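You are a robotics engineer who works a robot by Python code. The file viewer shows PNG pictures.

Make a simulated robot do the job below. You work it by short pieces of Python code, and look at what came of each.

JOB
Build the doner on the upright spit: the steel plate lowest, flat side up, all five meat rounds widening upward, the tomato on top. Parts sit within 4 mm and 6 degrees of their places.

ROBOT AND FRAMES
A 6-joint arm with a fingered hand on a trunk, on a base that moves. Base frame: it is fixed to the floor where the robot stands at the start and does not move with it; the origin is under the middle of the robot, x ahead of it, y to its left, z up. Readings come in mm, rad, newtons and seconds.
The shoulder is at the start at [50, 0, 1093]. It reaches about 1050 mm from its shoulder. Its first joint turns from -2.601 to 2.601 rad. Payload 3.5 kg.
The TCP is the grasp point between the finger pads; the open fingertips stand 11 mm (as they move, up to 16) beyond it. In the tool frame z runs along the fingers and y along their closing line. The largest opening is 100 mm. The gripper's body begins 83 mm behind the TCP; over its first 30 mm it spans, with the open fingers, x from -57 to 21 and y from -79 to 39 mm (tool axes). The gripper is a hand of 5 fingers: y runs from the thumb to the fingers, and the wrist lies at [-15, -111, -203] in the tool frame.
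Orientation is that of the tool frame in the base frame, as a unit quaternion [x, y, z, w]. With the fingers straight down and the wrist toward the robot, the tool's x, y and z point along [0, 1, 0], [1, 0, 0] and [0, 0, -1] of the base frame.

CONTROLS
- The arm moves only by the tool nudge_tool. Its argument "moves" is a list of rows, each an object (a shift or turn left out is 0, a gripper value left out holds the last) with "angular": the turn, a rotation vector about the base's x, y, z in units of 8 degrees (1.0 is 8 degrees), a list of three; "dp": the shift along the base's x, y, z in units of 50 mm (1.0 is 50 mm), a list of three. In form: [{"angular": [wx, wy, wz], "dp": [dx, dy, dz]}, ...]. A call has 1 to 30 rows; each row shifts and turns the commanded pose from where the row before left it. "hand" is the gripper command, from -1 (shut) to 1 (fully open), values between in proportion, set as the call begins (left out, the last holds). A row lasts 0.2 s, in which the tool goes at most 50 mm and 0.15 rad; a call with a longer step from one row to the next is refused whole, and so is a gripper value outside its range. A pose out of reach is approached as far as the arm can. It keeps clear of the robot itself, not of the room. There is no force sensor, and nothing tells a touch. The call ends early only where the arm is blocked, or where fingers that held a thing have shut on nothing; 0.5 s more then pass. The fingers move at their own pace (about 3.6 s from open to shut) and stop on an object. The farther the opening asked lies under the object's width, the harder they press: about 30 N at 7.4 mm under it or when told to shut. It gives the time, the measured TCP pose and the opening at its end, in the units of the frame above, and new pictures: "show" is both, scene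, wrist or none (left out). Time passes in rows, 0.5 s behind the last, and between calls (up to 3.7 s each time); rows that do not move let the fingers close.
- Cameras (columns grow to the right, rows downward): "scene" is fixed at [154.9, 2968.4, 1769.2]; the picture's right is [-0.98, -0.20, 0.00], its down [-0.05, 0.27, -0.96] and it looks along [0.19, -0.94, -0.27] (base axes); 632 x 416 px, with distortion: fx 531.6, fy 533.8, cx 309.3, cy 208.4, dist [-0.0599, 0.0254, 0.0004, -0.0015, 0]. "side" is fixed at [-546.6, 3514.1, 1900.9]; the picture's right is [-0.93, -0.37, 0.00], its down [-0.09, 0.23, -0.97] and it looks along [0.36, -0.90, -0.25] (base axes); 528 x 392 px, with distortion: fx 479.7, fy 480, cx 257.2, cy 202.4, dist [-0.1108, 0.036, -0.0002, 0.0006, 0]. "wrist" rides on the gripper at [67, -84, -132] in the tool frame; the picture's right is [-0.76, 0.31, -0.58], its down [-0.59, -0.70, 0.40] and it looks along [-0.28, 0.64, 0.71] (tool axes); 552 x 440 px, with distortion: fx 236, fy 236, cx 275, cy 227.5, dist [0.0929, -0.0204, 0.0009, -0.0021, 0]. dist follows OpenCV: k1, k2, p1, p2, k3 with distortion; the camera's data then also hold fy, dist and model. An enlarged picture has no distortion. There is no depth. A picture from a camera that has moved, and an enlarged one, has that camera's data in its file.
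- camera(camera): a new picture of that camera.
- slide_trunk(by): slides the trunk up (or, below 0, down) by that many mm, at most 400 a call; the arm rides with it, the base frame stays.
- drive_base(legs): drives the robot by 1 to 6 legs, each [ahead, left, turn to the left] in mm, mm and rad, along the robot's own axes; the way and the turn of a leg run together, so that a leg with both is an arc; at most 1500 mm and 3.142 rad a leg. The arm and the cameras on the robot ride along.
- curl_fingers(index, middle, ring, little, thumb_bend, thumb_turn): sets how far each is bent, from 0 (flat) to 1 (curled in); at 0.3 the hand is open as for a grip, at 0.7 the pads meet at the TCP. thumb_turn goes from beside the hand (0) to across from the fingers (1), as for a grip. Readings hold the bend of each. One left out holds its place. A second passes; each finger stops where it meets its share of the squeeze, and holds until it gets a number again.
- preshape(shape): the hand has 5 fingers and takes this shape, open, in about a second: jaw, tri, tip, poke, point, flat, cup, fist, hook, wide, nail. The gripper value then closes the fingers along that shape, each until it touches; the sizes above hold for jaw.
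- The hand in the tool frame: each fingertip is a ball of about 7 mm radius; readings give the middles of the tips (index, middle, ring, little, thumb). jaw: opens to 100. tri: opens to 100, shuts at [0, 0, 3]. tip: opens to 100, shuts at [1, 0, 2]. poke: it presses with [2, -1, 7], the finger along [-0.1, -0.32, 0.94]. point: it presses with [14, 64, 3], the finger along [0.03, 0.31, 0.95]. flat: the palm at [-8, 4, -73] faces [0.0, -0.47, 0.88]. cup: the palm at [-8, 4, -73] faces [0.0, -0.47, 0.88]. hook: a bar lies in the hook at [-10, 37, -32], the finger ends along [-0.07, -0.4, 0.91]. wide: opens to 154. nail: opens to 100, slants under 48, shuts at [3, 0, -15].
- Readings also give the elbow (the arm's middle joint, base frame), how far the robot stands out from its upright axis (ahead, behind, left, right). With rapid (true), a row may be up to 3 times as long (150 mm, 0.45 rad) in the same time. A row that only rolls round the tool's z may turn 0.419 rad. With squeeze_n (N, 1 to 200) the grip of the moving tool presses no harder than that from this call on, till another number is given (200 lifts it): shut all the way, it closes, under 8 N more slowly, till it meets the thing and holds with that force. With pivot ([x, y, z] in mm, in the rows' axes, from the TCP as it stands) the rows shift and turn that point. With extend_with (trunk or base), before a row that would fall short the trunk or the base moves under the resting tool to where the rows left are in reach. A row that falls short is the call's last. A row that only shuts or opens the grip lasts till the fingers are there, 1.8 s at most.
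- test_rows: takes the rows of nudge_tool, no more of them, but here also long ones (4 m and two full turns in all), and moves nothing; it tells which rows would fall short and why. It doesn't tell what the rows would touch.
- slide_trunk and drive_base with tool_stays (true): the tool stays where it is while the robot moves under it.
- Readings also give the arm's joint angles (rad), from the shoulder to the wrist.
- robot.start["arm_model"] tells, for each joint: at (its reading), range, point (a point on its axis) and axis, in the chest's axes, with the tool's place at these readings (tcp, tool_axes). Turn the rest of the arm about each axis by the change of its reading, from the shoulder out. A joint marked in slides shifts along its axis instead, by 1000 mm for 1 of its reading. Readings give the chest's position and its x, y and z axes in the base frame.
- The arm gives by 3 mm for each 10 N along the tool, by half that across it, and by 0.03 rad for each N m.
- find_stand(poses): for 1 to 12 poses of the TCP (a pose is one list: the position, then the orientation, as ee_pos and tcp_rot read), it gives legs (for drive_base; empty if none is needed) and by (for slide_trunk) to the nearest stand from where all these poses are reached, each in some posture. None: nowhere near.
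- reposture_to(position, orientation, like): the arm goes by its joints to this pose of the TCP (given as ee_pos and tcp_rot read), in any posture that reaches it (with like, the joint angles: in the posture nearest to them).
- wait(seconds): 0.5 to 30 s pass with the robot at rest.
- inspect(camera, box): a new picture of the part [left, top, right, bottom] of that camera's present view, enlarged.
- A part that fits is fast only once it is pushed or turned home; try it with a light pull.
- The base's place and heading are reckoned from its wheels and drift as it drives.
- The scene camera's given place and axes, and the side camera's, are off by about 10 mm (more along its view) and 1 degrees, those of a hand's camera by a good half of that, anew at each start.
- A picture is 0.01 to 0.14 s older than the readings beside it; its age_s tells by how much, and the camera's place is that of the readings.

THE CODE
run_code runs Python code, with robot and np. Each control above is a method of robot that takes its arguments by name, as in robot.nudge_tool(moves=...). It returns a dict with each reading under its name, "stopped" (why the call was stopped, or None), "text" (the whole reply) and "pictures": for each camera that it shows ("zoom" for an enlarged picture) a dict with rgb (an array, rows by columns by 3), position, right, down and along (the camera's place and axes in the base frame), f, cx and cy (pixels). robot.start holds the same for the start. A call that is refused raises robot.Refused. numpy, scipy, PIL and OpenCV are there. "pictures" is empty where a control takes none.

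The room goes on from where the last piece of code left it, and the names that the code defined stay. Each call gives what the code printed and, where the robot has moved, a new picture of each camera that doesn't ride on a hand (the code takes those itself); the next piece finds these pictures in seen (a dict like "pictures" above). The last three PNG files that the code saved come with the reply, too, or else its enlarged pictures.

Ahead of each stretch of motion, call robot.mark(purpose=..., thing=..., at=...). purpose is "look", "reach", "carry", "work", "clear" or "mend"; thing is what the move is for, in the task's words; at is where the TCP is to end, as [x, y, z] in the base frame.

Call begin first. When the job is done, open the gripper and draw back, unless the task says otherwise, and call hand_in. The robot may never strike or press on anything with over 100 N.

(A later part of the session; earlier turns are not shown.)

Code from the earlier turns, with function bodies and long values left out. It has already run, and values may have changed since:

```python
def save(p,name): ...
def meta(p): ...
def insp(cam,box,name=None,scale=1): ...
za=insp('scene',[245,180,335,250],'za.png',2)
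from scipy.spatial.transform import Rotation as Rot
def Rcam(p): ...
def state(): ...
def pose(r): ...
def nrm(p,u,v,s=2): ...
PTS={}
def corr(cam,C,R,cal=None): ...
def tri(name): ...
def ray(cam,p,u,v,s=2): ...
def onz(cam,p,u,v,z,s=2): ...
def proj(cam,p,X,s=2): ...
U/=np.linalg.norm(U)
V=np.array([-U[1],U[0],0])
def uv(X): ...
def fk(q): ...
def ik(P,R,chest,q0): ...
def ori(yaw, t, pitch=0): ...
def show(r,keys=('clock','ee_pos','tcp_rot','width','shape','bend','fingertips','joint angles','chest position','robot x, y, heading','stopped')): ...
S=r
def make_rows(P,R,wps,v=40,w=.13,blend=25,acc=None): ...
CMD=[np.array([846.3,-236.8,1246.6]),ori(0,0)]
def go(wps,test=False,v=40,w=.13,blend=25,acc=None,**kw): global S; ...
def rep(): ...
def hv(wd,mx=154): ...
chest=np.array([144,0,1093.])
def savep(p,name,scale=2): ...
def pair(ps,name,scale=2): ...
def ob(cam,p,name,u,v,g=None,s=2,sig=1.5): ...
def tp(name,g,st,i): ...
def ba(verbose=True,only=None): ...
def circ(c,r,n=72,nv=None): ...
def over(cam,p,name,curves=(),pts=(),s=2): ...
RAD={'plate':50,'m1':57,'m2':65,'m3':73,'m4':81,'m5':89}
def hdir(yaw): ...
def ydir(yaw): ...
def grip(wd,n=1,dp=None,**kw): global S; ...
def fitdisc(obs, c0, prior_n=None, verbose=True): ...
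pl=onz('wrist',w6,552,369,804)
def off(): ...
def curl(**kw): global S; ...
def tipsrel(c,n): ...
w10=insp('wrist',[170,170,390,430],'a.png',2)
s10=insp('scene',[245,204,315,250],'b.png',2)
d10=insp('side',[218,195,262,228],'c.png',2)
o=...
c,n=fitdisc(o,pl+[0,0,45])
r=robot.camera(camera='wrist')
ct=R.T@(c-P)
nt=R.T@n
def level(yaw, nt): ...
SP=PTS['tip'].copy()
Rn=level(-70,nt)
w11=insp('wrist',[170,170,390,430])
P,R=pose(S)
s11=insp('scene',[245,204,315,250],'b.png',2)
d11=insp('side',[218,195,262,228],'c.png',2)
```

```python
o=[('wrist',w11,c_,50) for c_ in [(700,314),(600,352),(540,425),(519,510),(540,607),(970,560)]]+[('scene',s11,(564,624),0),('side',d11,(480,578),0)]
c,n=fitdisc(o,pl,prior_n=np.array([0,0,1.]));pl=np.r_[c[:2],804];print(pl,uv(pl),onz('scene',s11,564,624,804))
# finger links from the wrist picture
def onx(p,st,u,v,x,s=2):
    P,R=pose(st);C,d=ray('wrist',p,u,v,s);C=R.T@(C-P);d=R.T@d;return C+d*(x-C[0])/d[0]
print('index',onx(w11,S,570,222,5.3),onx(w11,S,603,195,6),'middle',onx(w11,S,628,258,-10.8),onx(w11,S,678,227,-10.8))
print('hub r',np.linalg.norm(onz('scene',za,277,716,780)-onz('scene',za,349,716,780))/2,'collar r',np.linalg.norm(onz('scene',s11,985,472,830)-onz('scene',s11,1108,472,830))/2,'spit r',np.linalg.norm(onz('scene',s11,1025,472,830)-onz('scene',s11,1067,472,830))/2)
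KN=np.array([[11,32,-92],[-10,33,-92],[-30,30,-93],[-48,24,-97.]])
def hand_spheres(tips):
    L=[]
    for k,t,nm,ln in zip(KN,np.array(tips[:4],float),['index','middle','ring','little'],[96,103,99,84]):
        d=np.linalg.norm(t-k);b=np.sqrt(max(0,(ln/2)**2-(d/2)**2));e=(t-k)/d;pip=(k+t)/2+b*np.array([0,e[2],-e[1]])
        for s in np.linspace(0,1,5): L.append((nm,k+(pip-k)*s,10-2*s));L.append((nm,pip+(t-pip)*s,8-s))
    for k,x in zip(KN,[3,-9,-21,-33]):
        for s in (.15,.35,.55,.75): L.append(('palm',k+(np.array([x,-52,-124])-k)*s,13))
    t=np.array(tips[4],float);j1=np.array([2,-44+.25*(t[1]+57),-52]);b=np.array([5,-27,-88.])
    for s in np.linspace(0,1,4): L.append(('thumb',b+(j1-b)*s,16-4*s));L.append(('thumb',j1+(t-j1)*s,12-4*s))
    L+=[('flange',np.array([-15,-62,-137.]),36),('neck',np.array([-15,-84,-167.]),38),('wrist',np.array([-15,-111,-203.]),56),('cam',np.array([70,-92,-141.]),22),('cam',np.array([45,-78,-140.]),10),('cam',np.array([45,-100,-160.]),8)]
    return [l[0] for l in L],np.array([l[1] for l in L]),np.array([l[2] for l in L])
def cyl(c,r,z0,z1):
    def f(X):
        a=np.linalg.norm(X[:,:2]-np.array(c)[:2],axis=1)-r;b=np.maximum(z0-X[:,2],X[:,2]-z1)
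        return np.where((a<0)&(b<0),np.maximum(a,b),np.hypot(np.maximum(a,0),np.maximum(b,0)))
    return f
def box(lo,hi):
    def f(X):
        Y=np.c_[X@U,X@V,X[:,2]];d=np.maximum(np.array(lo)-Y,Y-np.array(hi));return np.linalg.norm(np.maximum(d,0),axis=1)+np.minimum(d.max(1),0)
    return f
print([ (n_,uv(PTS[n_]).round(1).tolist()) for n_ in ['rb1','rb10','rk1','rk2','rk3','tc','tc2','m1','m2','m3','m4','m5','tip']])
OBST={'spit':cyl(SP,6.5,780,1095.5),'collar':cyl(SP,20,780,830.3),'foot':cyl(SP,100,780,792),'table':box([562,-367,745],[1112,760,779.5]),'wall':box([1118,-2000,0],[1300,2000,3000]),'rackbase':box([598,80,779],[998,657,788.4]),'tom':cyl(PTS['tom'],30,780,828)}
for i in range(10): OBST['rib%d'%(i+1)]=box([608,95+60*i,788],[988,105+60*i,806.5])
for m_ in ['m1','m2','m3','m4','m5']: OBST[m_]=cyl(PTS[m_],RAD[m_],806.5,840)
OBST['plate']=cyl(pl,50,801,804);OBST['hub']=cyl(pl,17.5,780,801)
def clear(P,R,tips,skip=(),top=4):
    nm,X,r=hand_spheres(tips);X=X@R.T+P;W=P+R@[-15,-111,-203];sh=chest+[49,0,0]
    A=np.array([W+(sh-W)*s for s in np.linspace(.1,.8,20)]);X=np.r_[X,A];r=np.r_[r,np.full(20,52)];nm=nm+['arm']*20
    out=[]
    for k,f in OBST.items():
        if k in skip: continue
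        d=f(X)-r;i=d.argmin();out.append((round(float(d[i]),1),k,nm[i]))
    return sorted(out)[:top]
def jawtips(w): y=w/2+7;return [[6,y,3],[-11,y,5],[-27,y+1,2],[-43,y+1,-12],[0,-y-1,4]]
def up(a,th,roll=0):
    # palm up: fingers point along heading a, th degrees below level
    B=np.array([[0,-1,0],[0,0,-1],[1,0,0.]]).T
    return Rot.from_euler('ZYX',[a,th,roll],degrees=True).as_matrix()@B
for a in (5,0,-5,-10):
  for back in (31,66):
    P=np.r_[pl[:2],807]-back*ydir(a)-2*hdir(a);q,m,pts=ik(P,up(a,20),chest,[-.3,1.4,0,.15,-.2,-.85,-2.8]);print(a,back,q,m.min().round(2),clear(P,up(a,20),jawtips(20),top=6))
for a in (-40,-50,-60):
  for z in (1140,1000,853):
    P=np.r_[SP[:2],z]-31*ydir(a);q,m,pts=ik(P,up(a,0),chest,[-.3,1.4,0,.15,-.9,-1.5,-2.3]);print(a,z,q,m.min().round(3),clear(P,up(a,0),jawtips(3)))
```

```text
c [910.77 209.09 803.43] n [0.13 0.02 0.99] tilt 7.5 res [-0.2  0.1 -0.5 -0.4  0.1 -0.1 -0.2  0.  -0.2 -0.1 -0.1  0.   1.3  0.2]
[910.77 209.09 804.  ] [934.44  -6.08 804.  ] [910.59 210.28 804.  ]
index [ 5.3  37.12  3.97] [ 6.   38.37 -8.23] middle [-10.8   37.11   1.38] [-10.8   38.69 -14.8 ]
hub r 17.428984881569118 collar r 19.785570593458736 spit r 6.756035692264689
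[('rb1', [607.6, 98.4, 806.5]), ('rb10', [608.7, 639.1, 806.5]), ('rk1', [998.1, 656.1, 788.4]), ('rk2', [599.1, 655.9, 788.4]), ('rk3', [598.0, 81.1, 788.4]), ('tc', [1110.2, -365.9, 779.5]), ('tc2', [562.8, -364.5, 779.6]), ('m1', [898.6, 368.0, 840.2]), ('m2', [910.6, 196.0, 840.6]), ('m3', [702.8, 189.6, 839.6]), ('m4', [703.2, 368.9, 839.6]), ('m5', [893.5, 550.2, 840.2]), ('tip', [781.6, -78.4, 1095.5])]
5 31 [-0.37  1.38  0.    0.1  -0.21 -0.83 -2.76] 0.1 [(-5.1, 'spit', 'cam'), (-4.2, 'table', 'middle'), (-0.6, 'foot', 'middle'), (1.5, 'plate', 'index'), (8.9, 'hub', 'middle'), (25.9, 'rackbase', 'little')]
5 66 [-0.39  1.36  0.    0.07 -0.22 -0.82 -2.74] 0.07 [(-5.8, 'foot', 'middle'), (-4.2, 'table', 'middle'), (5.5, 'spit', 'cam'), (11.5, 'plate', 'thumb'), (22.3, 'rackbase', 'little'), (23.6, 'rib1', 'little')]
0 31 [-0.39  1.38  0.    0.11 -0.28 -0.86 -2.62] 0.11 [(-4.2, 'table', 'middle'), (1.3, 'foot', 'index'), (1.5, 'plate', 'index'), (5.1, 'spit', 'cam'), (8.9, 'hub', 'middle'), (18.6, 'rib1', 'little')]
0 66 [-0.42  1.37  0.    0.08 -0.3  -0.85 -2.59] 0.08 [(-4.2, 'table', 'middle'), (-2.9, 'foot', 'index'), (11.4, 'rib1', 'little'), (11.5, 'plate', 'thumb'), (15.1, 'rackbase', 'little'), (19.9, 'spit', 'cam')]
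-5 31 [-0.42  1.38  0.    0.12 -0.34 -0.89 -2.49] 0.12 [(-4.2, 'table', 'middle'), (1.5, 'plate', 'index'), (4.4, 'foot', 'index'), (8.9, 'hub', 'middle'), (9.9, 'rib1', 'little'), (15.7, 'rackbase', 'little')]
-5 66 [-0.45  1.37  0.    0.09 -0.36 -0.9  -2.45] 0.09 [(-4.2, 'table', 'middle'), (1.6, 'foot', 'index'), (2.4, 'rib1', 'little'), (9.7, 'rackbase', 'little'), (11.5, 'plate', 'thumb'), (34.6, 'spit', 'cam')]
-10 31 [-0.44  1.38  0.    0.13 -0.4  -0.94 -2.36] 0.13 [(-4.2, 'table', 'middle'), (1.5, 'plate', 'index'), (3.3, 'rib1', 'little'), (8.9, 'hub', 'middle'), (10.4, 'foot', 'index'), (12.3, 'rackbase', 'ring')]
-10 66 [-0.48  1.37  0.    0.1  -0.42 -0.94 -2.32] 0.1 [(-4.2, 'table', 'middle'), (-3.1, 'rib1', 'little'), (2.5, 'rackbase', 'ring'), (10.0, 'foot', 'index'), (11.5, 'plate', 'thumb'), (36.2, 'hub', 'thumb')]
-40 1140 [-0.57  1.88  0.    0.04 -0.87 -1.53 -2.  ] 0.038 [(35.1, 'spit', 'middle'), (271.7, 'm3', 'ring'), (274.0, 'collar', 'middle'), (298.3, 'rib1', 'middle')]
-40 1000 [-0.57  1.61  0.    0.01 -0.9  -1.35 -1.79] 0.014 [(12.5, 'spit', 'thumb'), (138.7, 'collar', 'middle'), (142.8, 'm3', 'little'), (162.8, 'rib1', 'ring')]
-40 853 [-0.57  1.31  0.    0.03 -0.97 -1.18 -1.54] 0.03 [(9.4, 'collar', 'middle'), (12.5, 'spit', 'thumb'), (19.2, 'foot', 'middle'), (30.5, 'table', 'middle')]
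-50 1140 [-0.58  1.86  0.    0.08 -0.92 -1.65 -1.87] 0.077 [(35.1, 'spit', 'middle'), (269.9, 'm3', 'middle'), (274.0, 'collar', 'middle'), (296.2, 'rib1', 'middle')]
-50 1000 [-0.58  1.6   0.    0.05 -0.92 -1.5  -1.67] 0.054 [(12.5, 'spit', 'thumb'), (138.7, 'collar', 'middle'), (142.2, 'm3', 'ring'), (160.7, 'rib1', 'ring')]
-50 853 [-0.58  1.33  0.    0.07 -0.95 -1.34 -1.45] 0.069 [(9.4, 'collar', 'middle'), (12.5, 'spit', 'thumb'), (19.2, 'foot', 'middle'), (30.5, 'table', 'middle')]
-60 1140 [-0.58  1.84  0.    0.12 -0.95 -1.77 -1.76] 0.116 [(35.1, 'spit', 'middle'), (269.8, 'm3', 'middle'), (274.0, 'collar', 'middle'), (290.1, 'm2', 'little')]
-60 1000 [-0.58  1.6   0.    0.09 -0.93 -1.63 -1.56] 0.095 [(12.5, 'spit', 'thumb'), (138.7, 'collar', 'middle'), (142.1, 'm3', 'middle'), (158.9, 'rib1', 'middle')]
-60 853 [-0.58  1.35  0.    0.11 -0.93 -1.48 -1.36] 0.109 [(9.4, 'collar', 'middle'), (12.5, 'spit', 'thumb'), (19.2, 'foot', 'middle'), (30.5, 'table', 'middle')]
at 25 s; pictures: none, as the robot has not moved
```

```python
KN=np.array([[10,30,-80],[-10,30,-80],[-29,28,-82],[-46,22,-88.]])
import inspect as _i
def hand_spheres(tips):
    L=[]
    for k,t,nm,ln in zip(KN,np.array(tips[:4],float),['index','middle','ring','little'],[84,92.5,89,78]):
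        d=np.linalg.norm(t-k);b=np.sqrt(max(0,(ln/2)**2-(d/2)**2));e=(t-k)/d;pip=(k+t)/2+b*np.array([0,e[2],-e[1]])
        for s in np.linspace(0,1,7): L.append((nm,k+(pip-k)*s,10-2*s));L.append((nm,pip+(t-pip)*s,8-s))
    for k,x in zip(KN,[3,-9,-21,-33]):
        for s in (.15,.35,.55,.75): L.append(('palm',k+(np.array([x,-52,-124])-k)*s,13))
    t=np.array(tips[4],float);j1=np.array([2,-44+.25*(t[1]+57),-52]);b=np.array([5,-27,-88.])
    for s in np.linspace(0,1,6): L.append(('thumb',b+(j1-b)*s,16-4*s));L.append(('thumb',j1+(t-j1)*s,11-3*s))
    L+=[('flange',np.array([-15,-62,-137.]),36),('neck',np.array([-15,-84,-167.]),38),('wrist',np.array([-15,-111,-203.]),56),('cam',np.array([70,-92,-141.]),22),('cam',np.array([45,-78,-140.]),10),('cam',np.array([45,-100,-160.]),8)]
    return [l[0] for l in L],np.array([l[1] for l in L]),np.array([l[2] for l in L])
w12=insp('wrist',[220,230,420,430]);over('wrist',w12,'a.png',[circ(pl,50),circ(pl,7.5,16)])
s12=insp('scene',[250,215,300,248]);over('scene',s12,'b.png',[circ(pl,50),circ(pl,7.5,16)])
A_=-7
for back,z in ((31,805.7),(56,807),(70,850)):
    P=np.r_[pl[:2],z]-back*ydir(A_)-2*hdir(A_);qe,m,pts=ik(P,up(A_,30),chest,[-.3,1.4,0,.15,-.2,-.85,-2.8]);print(back,qe,m.min().round(2),clear(P,up(A_,30),jawtips(20),top=6))
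qs=np.array(S['joint angles'])
def jpath(qs,qe,bump=None,n=24):
    W=[]
    for s in np.linspace(0,1,n+1)[1:]:
        q=qs+(qe-qs)*s
        if bump is not None: q=q+np.array(bump)*np.sin(np.pi*s)**.7
        p,R,_=fk(q);W.append((p+chest,R))
    return W
W=jpath(qs,qe,[-.05,.09,0,.0,0,0,0])
for p,R in W: print(p,clear(p,R,S['fingertips'],top=2))
```

```text
31 [-0.4   1.43  0.    0.14 -0.22 -1.08 -2.55] 0.14 [(-0.8, 'plate', 'index'), (0.7, 'table', 'middle'), (10.3, 'hub', 'thumb'), (13.8, 'foot', 'index'), (15.5, 'rackbase', 'little'), (18.4, 'rib1', 'little')]
56 [-0.42  1.42  0.    0.12 -0.23 -1.09 -2.53] 0.12 [(2.0, 'table', 'middle'), (8.6, 'plate', 'thumb'), (10.0, 'foot', 'index'), (11.5, 'rib1', 'little'), (11.7, 'rackbase', 'little'), (22.3, 'spit', 'cam')]
70 [-0.43  1.49  0.    0.11 -0.23 -1.16 -2.53] 0.11 [(27.8, 'spit', 'cam'), (30.9, 'plate', 'middle'), (38.3, 'rib1', 'little'), (39.6, 'foot', 'index'), (44.8, 'rackbase', 'ring'), (45.0, 'table', 'middle')]
[936.87 236.27 860.67] [(39.4, 'plate', 'ring'), (43.3, 'rib1', 'thumb')]
[928.72 243.11 864.64] [(42.5, 'rib1', 'thumb'), (48.0, 'plate', 'thumb')]
[919.99 247.76 867.28] [(43.1, 'rib1', 'thumb'), (50.6, 'plate', 'thumb')]
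[910.95 250.64 869.32] [(45.3, 'rib1', 'thumb'), (53.2, 'm2', 'thumb')]
[901.85 251.97 871.08] [(49.5, 'rib1', 'thumb'), (57.8, 'plate', 'thumb')]
[892.91 251.91 872.76] [(55.7, 'rib1', 'thumb'), (62.7, 'plate', 'thumb')]
[884.35 250.62 874.46] [(63.9, 'rib1', 'thumb'), (65.4, 'plate', 'index')]
[876.35 248.28 876.23] [(64.9, 'plate', 'index'), (71.5, 'hub', 'index')]
[869.08 245.1  878.09] [(64.0, 'plate', 'index'), (71.2, 'hub', 'index')]
[862.67 241.28 880.01] [(62.6, 'plate', 'index'), (70.6, 'hub', 'index')]
[857.22 237.05 881.94] [(60.9, 'plate', 'index'), (70.0, 'hub', 'index')]
[852.79 232.64 883.8 ] [(58.9, 'plate', 'index'), (69.3, 'hub', 'index')]
[849.39 228.26 885.48] [(56.8, 'plate', 'index'), (68.6, 'hub', 'index')]
[846.97 224.13 886.86] [(54.6, 'plate', 'index'), (68.0, 'hub', 'index')]
[845.46 220.45 887.83] [(52.3, 'plate', 'index'), (67.4, 'hub', 'index')]
[844.73 217.37 888.23] [(49.9, 'plate', 'index'), (62.4, 'm2', 'middle')]
[844.62 215.03 887.94] [(47.5, 'plate', 'index'), (57.9, 'm2', 'middle')]
[844.93 213.51 886.83] [(45.1, 'plate', 'index'), (50.1, 'rib1', 'ring')]
[845.43 212.85 884.76] [(42.1, 'rib1', 'ring'), (42.5, 'plate', 'index')]
[845.88 213.04 881.62] [(34.8, 'rib1', 'ring'), (39.8, 'plate', 'index')]
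[846.01 213.97 877.27] [(28.8, 'rib1', 'ring'), (35.5, 'rackbase', 'ring')]
[845.54 215.44 871.48] [(22.8, 'rib1', 'little'), (27.5, 'rackbase', 'ring')]
[844.17 216.98 863.74] [(13.9, 'rib1', 'little'), (20.6, 'rackbase', 'ring')]
[841.05 215.64 850.  ] [(8.2, 'table', 'ring'), (11.3, 'rib1', 'little')]
at 25 s; pictures: a.png, b.png
```

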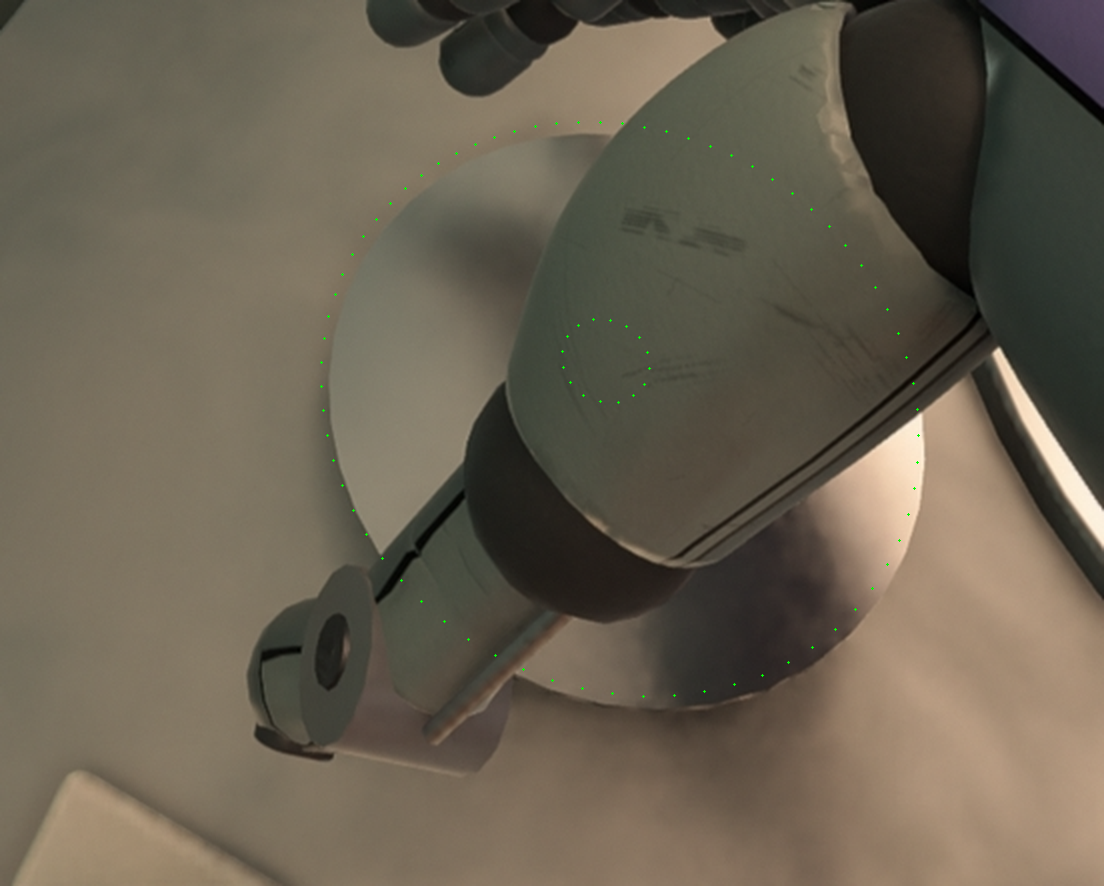

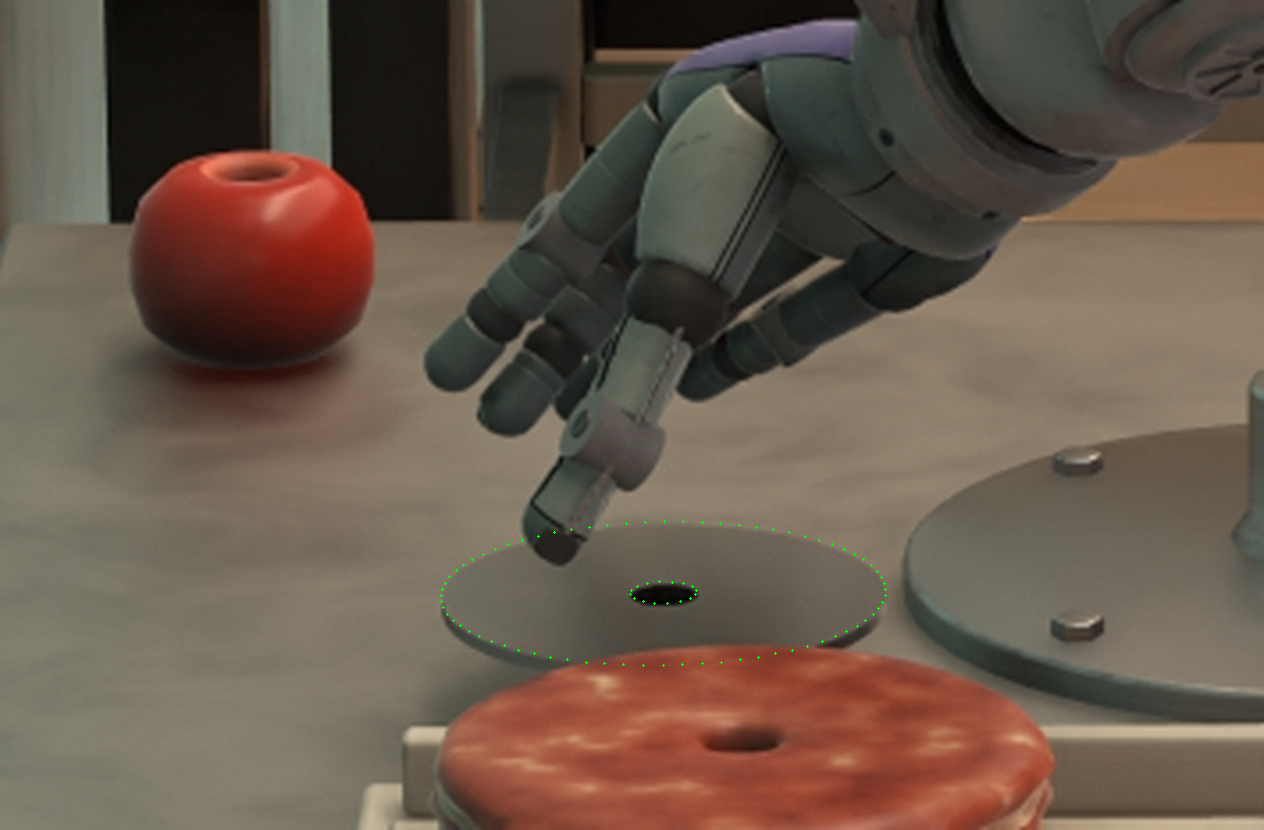

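```python
pl=np.array([910.3,210.7,804]);OBST['plate']=cyl(pl,50,800,804);OBST['hub']=cyl(pl,17.5,780,800)
G=np.r_[pl[:2],805.7]-31*ydir(A_)-2*hdir(A_)
robot.mark(purpose='mend',thing='steel plate',at=G.tolist())
P=np.r_[pl[:2],835]-64*ydir(A_)-2*hdir(A_);qe,m,pts=ik(P,up(A_,30),chest,qe)
W=jpath(qs,qe,[-.05,.11,0,.0,0,0,0],n=40)
print(min(clear(p,R,S['fingertips'] if i<25 else jawtips(20),top=1) for i,(p,R) in enumerate(W)))
rows,B=make_rows(CMD[0],CMD[1],W,v=40,w=.21,blend=5);print(len(rows),robot.test_rows(moves=rows)['text'])
t=robot.test_rows(moves=rows)
if 'every row' in t['text']:
    go(W,v=40,w=.21,blend=5,hand=hv(20),rapid=True,squeeze_n=200)
    w13=insp('wrist',[130,150,390,400]);over('wrist',w13,'a.png',[circ(pl,50),circ(pl,7.5,16)])
    s13=insp('scene',[250,204,320,250],'b.png',2);d13=insp('side',[222,195,270,231],'c.png',2)
```

```text
[(16.3, 'plate', 'middle')]
23 every row is in reach
fingertips at the last pose, as now bent (base frame): [[830.0, 212.0, 800.0], [830.0, 229.0, 799.0], [813.0, 247.0, 781.0], [798.0, 265.0, 795.0], [879.0, 225.0, 887.0]]
t 29.8 pos [845.4 215.6 836.2] err [-1.13 -0.91  1.2 ] [-0.2   0.09  0.05] w 17.9 q [-0.429, 1.47, 0.0, 0.112, -0.23, -1.133, -2.529] chest [143.5, 2.2, 1093.5]
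  tips [[7.0, 17.3, 4.2], [-11.0, 17.1, 3.2], [-26.8, 16.6, 1.0], [-43.1, 17.9, -11.6], [0.4, -17.9, 3.3]] [0.61, 0.62, 0.62, 0.62, 0.63, 1.0]
at 30 s; pictures: scene, side, a.png, b.png, c.png
```

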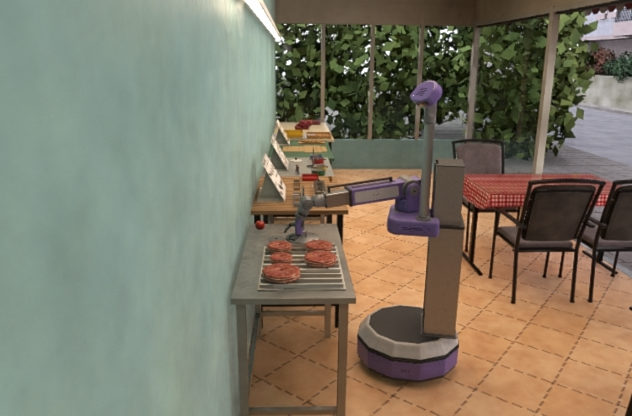

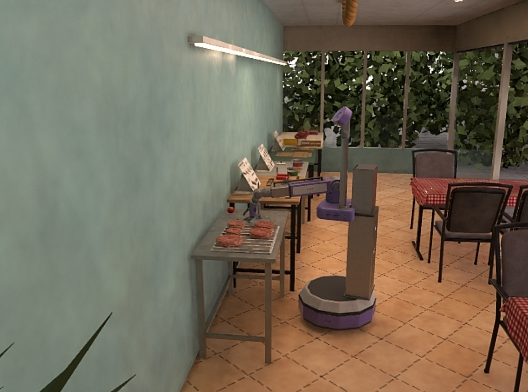

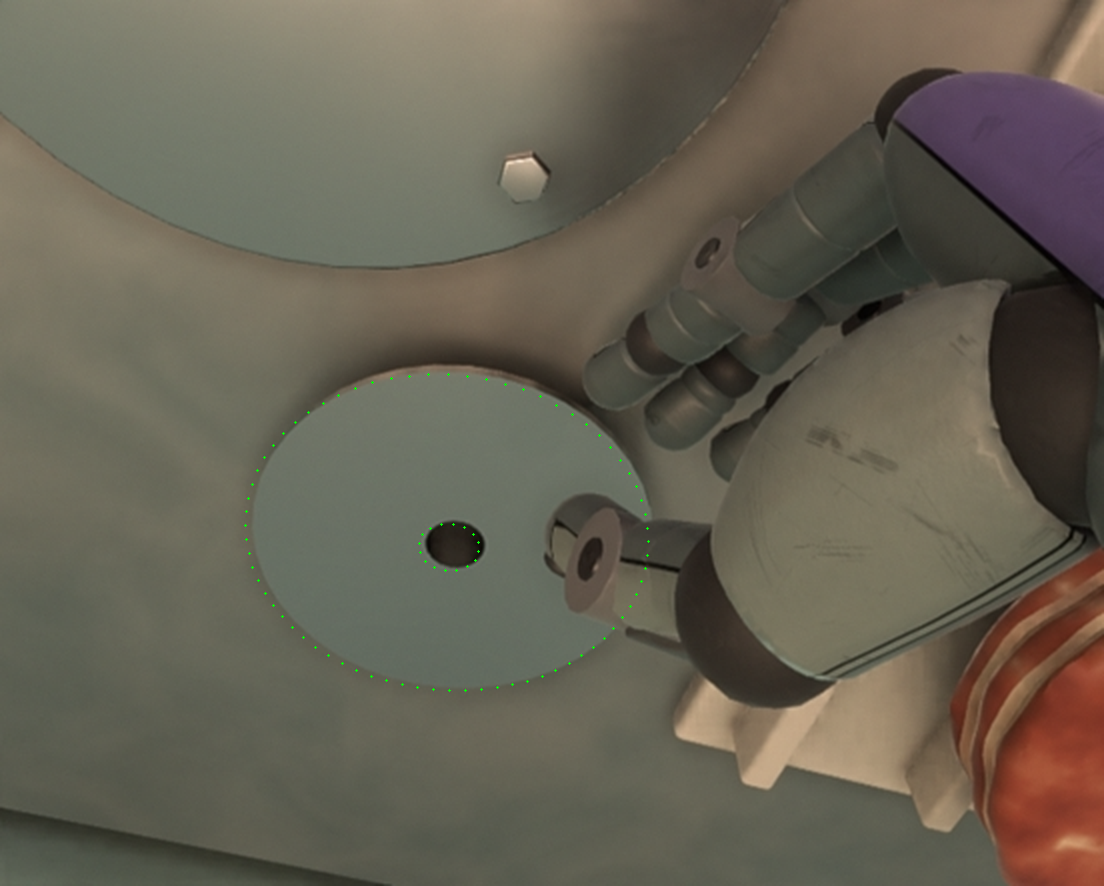

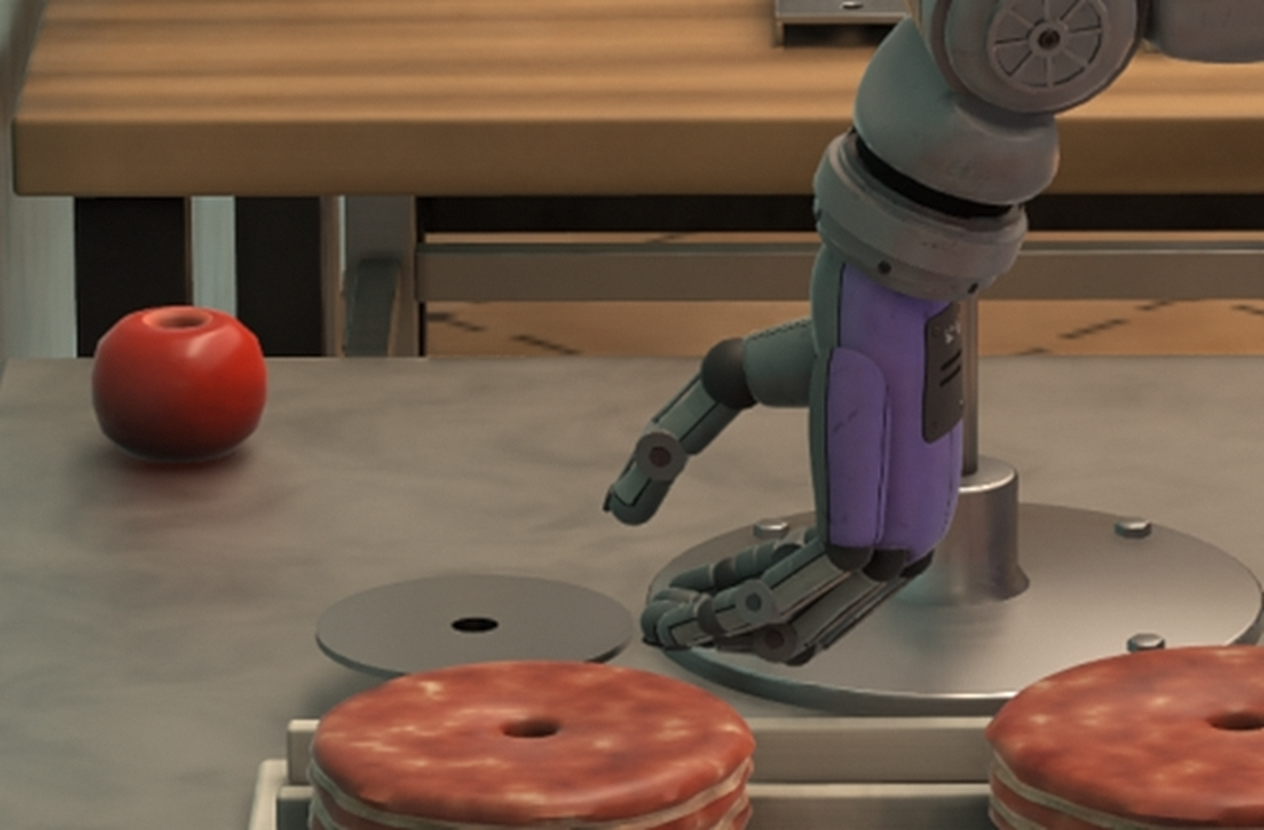

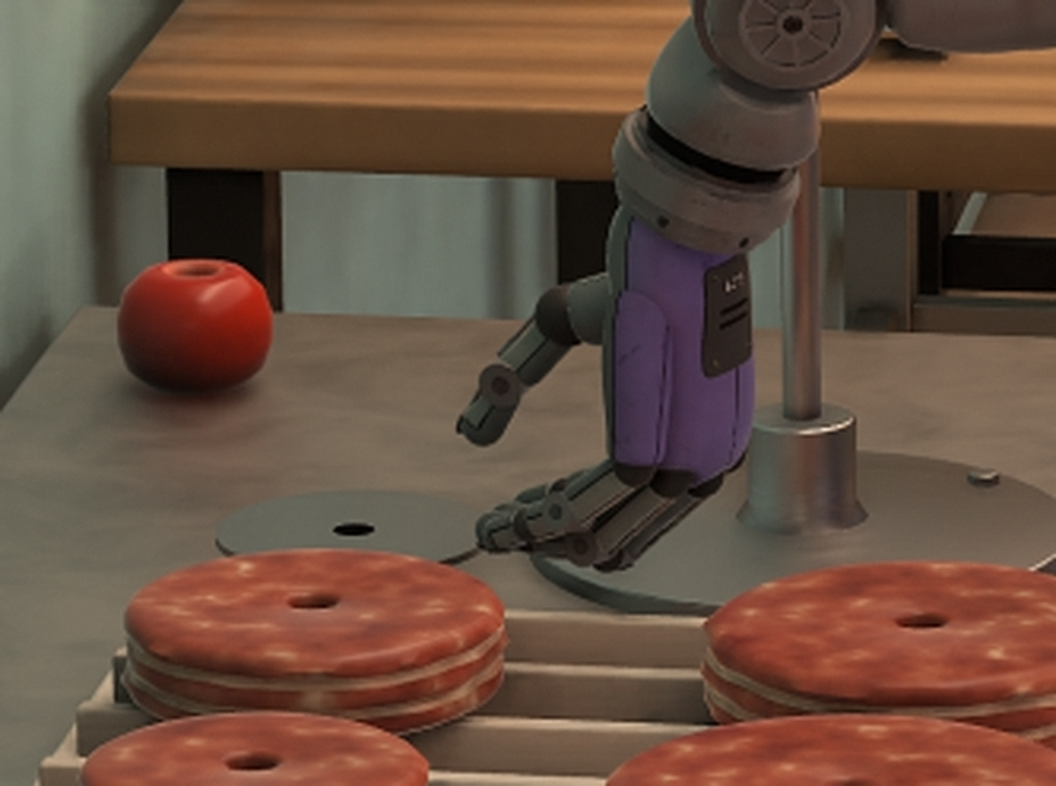

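```python
st13=S
def onx(cam,p,st,u,v,x,s=2):
    P,R=pose(st);C,d=ray(cam,p,u,v,s);C=R.T@(C-P);d=R.T@d;return C+d*(x-C[0])/d[0]
P,R=pose(S)
for nm,a,b,x in [('mid pip bottom',(797,666),(615,570),-11),('ring pip',(773,640),(581,547),-35),('little pip',(754,602),(556,512),-51),('thumb ip',(659,456),(499,386),-9),('thumb tip',(633,502),(483,427),0),('thumb j1',(735,372),(562,315),0)]:
    t1=onx('scene',s13,S,*a,x);t2=onx('side',d13,S,*b,x);print(nm,t1,t2,(P+R@t1)[2].round(1))
print([(P+R@t)[2].round(1) for t in S['fingertips']])
nm,X,r=hand_spheres(S['fingertips'])
s13b=insp('scene',[276,216,310,244]);over('scene',s13b,'b.png',[X@R.T+P],s=3)
print(onz('wrist',w13,455,544,804))
```

```text
mid pip bottom [-11.    49.5  -24.71] [-11.    49.37 -26.61] 805.7
ring pip [-35.    35.74 -33.88] [-35.    36.16 -34.2 ] 822.1
little pip [-51.    20.52 -42.5 ] [-51.    20.89 -42.15] 839.6
thumb ip [ -9.  -28.  -16.3] [ -9.   -27.29 -16.14] 868.6
thumb tip [  0.   -17.56   3.95] [  0.   -16.69   3.97] 849.4
thumb j1 [  0.   -40.33 -48.77] [  0.   -39.83 -47.69] 895.5
[np.float64(819.1), np.float64(819.8), np.float64(821.2), np.float64(826.4), np.float64(850.0)]
[908.47 211.33 804.  ]
at 30 s; pictures: b.png
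```

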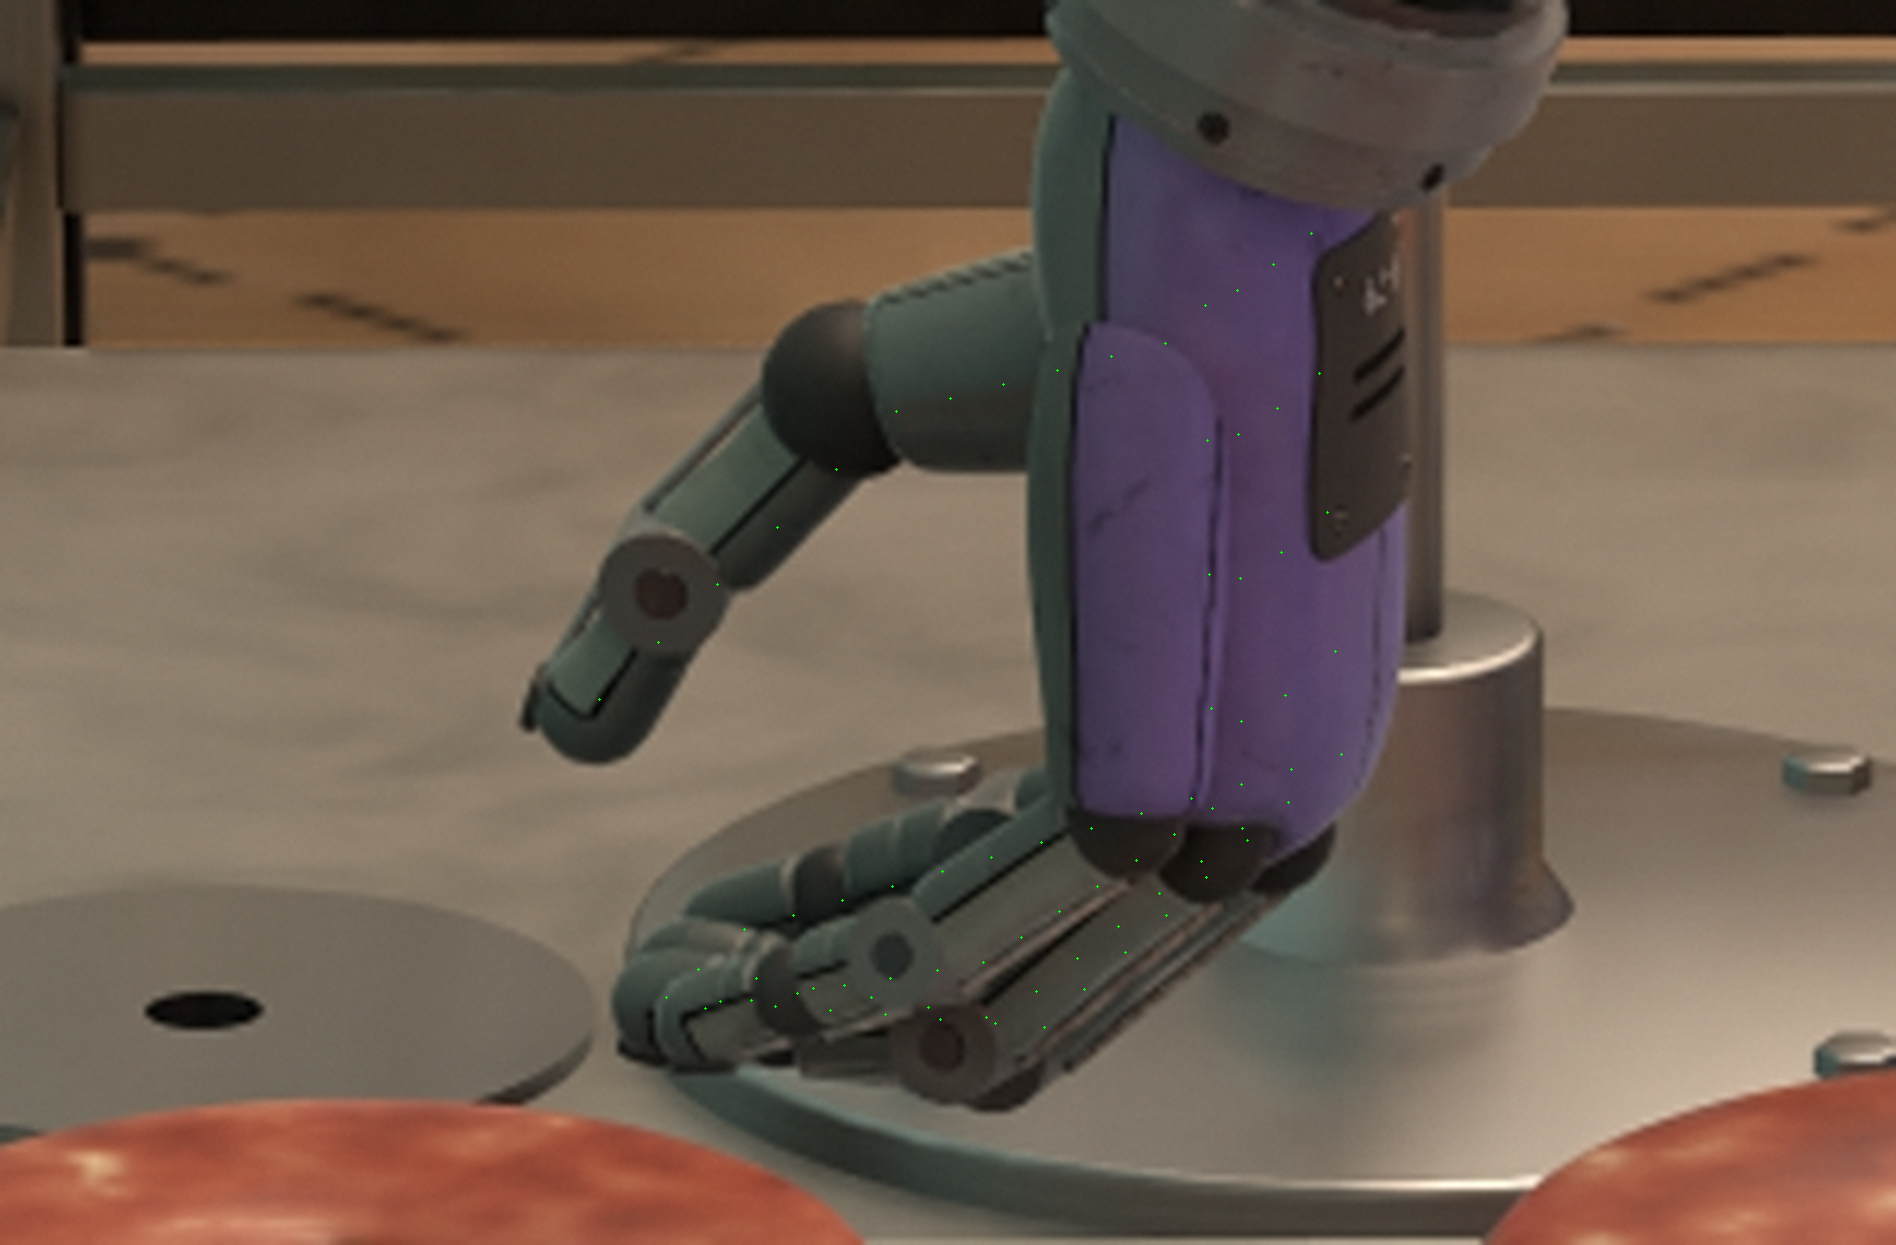

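```python
RU=up(A_,33)
plw=np.array([909.2,211.1,804])
G=np.r_[plw[:2],806.3]-34*ydir(A_)-3.5*hdir(A_);o_=off();o_[2]=1.2
go([(G-26*ydir(A_)+[0,0,1]-o_,RU),(G-o_,None)],v=12,acc=4,blend=3)
w14=insp('wrist',[130,150,390,400]);over('wrist',w14,'a.png',[circ(pl,50),circ(pl,7.5,16)])
s14=insp('scene',[262,218,310,248]);over('scene',s14,'b.png',[circ(pl,50)])
```

```text
t 31.7 pos [875.9 213.  806. ] err [-0.26  0.32  0.9 ] [-0.01  0.13 -0.11] w 17.5 q [-0.394, 1.44, 0.0, 0.148, -0.187, -1.141, -2.573] chest [143.5, 2.2, 1093.5]
  tips [[7.0, 17.3, 4.2], [-11.0, 17.1, 3.2], [-26.8, 16.6, 1.0], [-43.1, 17.9, -11.6], [0.4, -17.9, 3.3]] [0.6, 0.62, 0.62, 0.62, 0.63, 1.0]
at 32 s; pictures: scene, side, a.png, b.png
```

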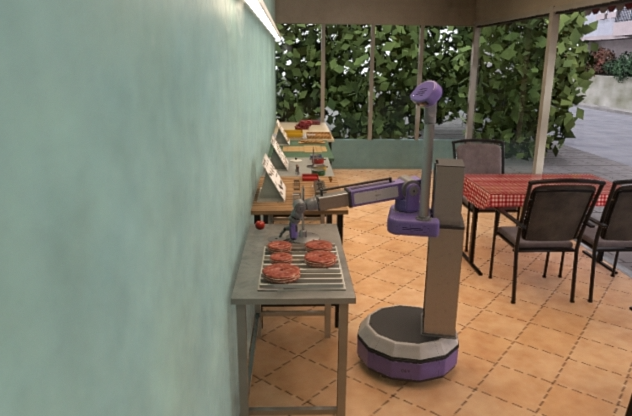

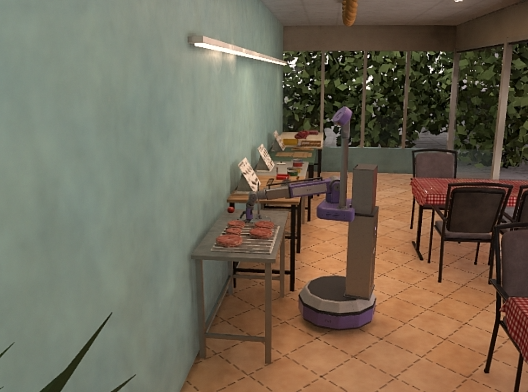

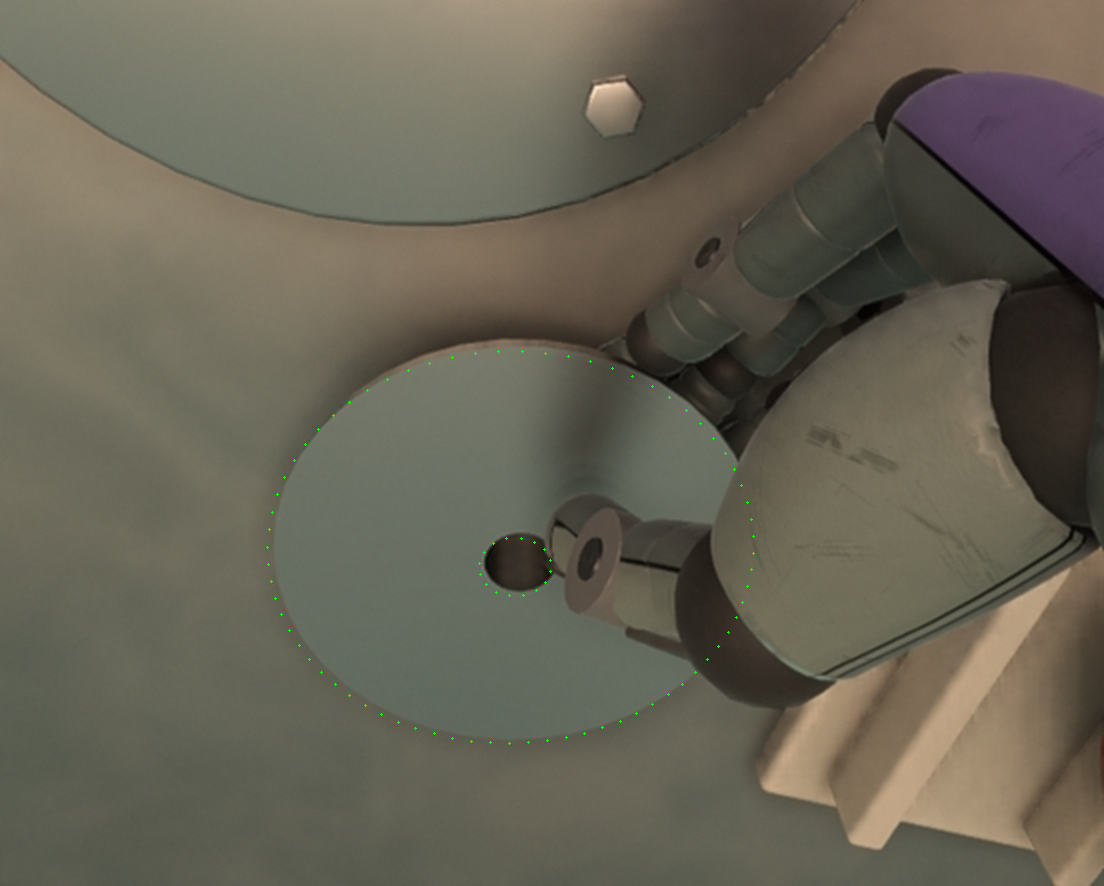

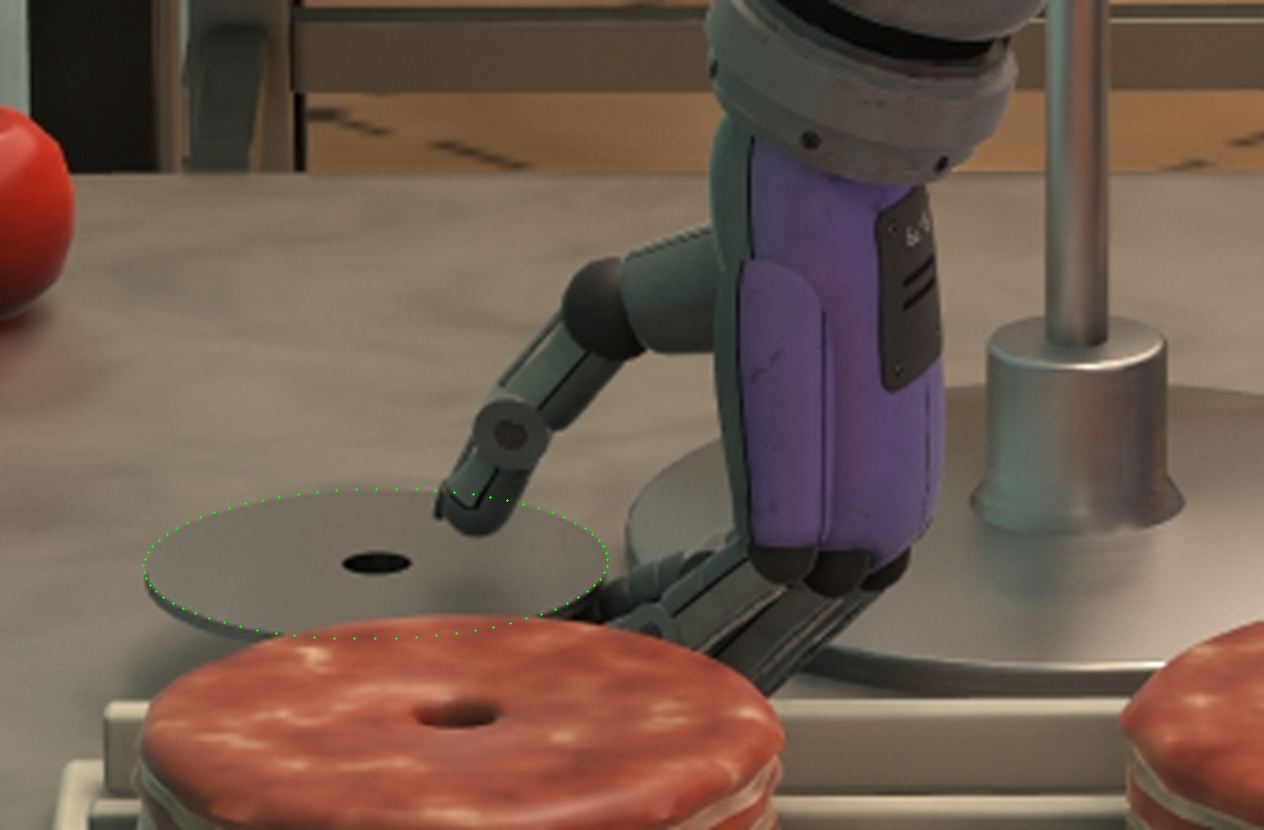

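```python
grip(0,n=3,dp=2.5*ydir(A_))
w15=insp('wrist',[130,150,390,400]);over('wrist',w15,'a.png',[circ(pl,50),circ(pl,7.5,16)])
s15=insp('scene',[262,218,310,248]);over('scene',s15,'b.png',[circ(pl,50)])
```

```text
t 33.0 pos [879.7 211.7 806.3] err [ 1.06 -0.68  1.2 ] [-0.11 -0.23  0.03] w 1.7 q [-0.393, 1.44, 0.0, 0.152, -0.19, -1.138, -2.573] chest [143.5, 2.1, 1093.6]
  tips [[6.1, 10.0, 3.1], [-10.5, 5.4, 3.0], [-27.6, 7.3, -0.3], [-43.3, 8.1, -11.7], [0.1, -8.0, 2.1]] [0.68, 0.7, 0.7, 0.71, 0.7, 1.0]
at 33 s; pictures: scene, side, a.png, b.png
```

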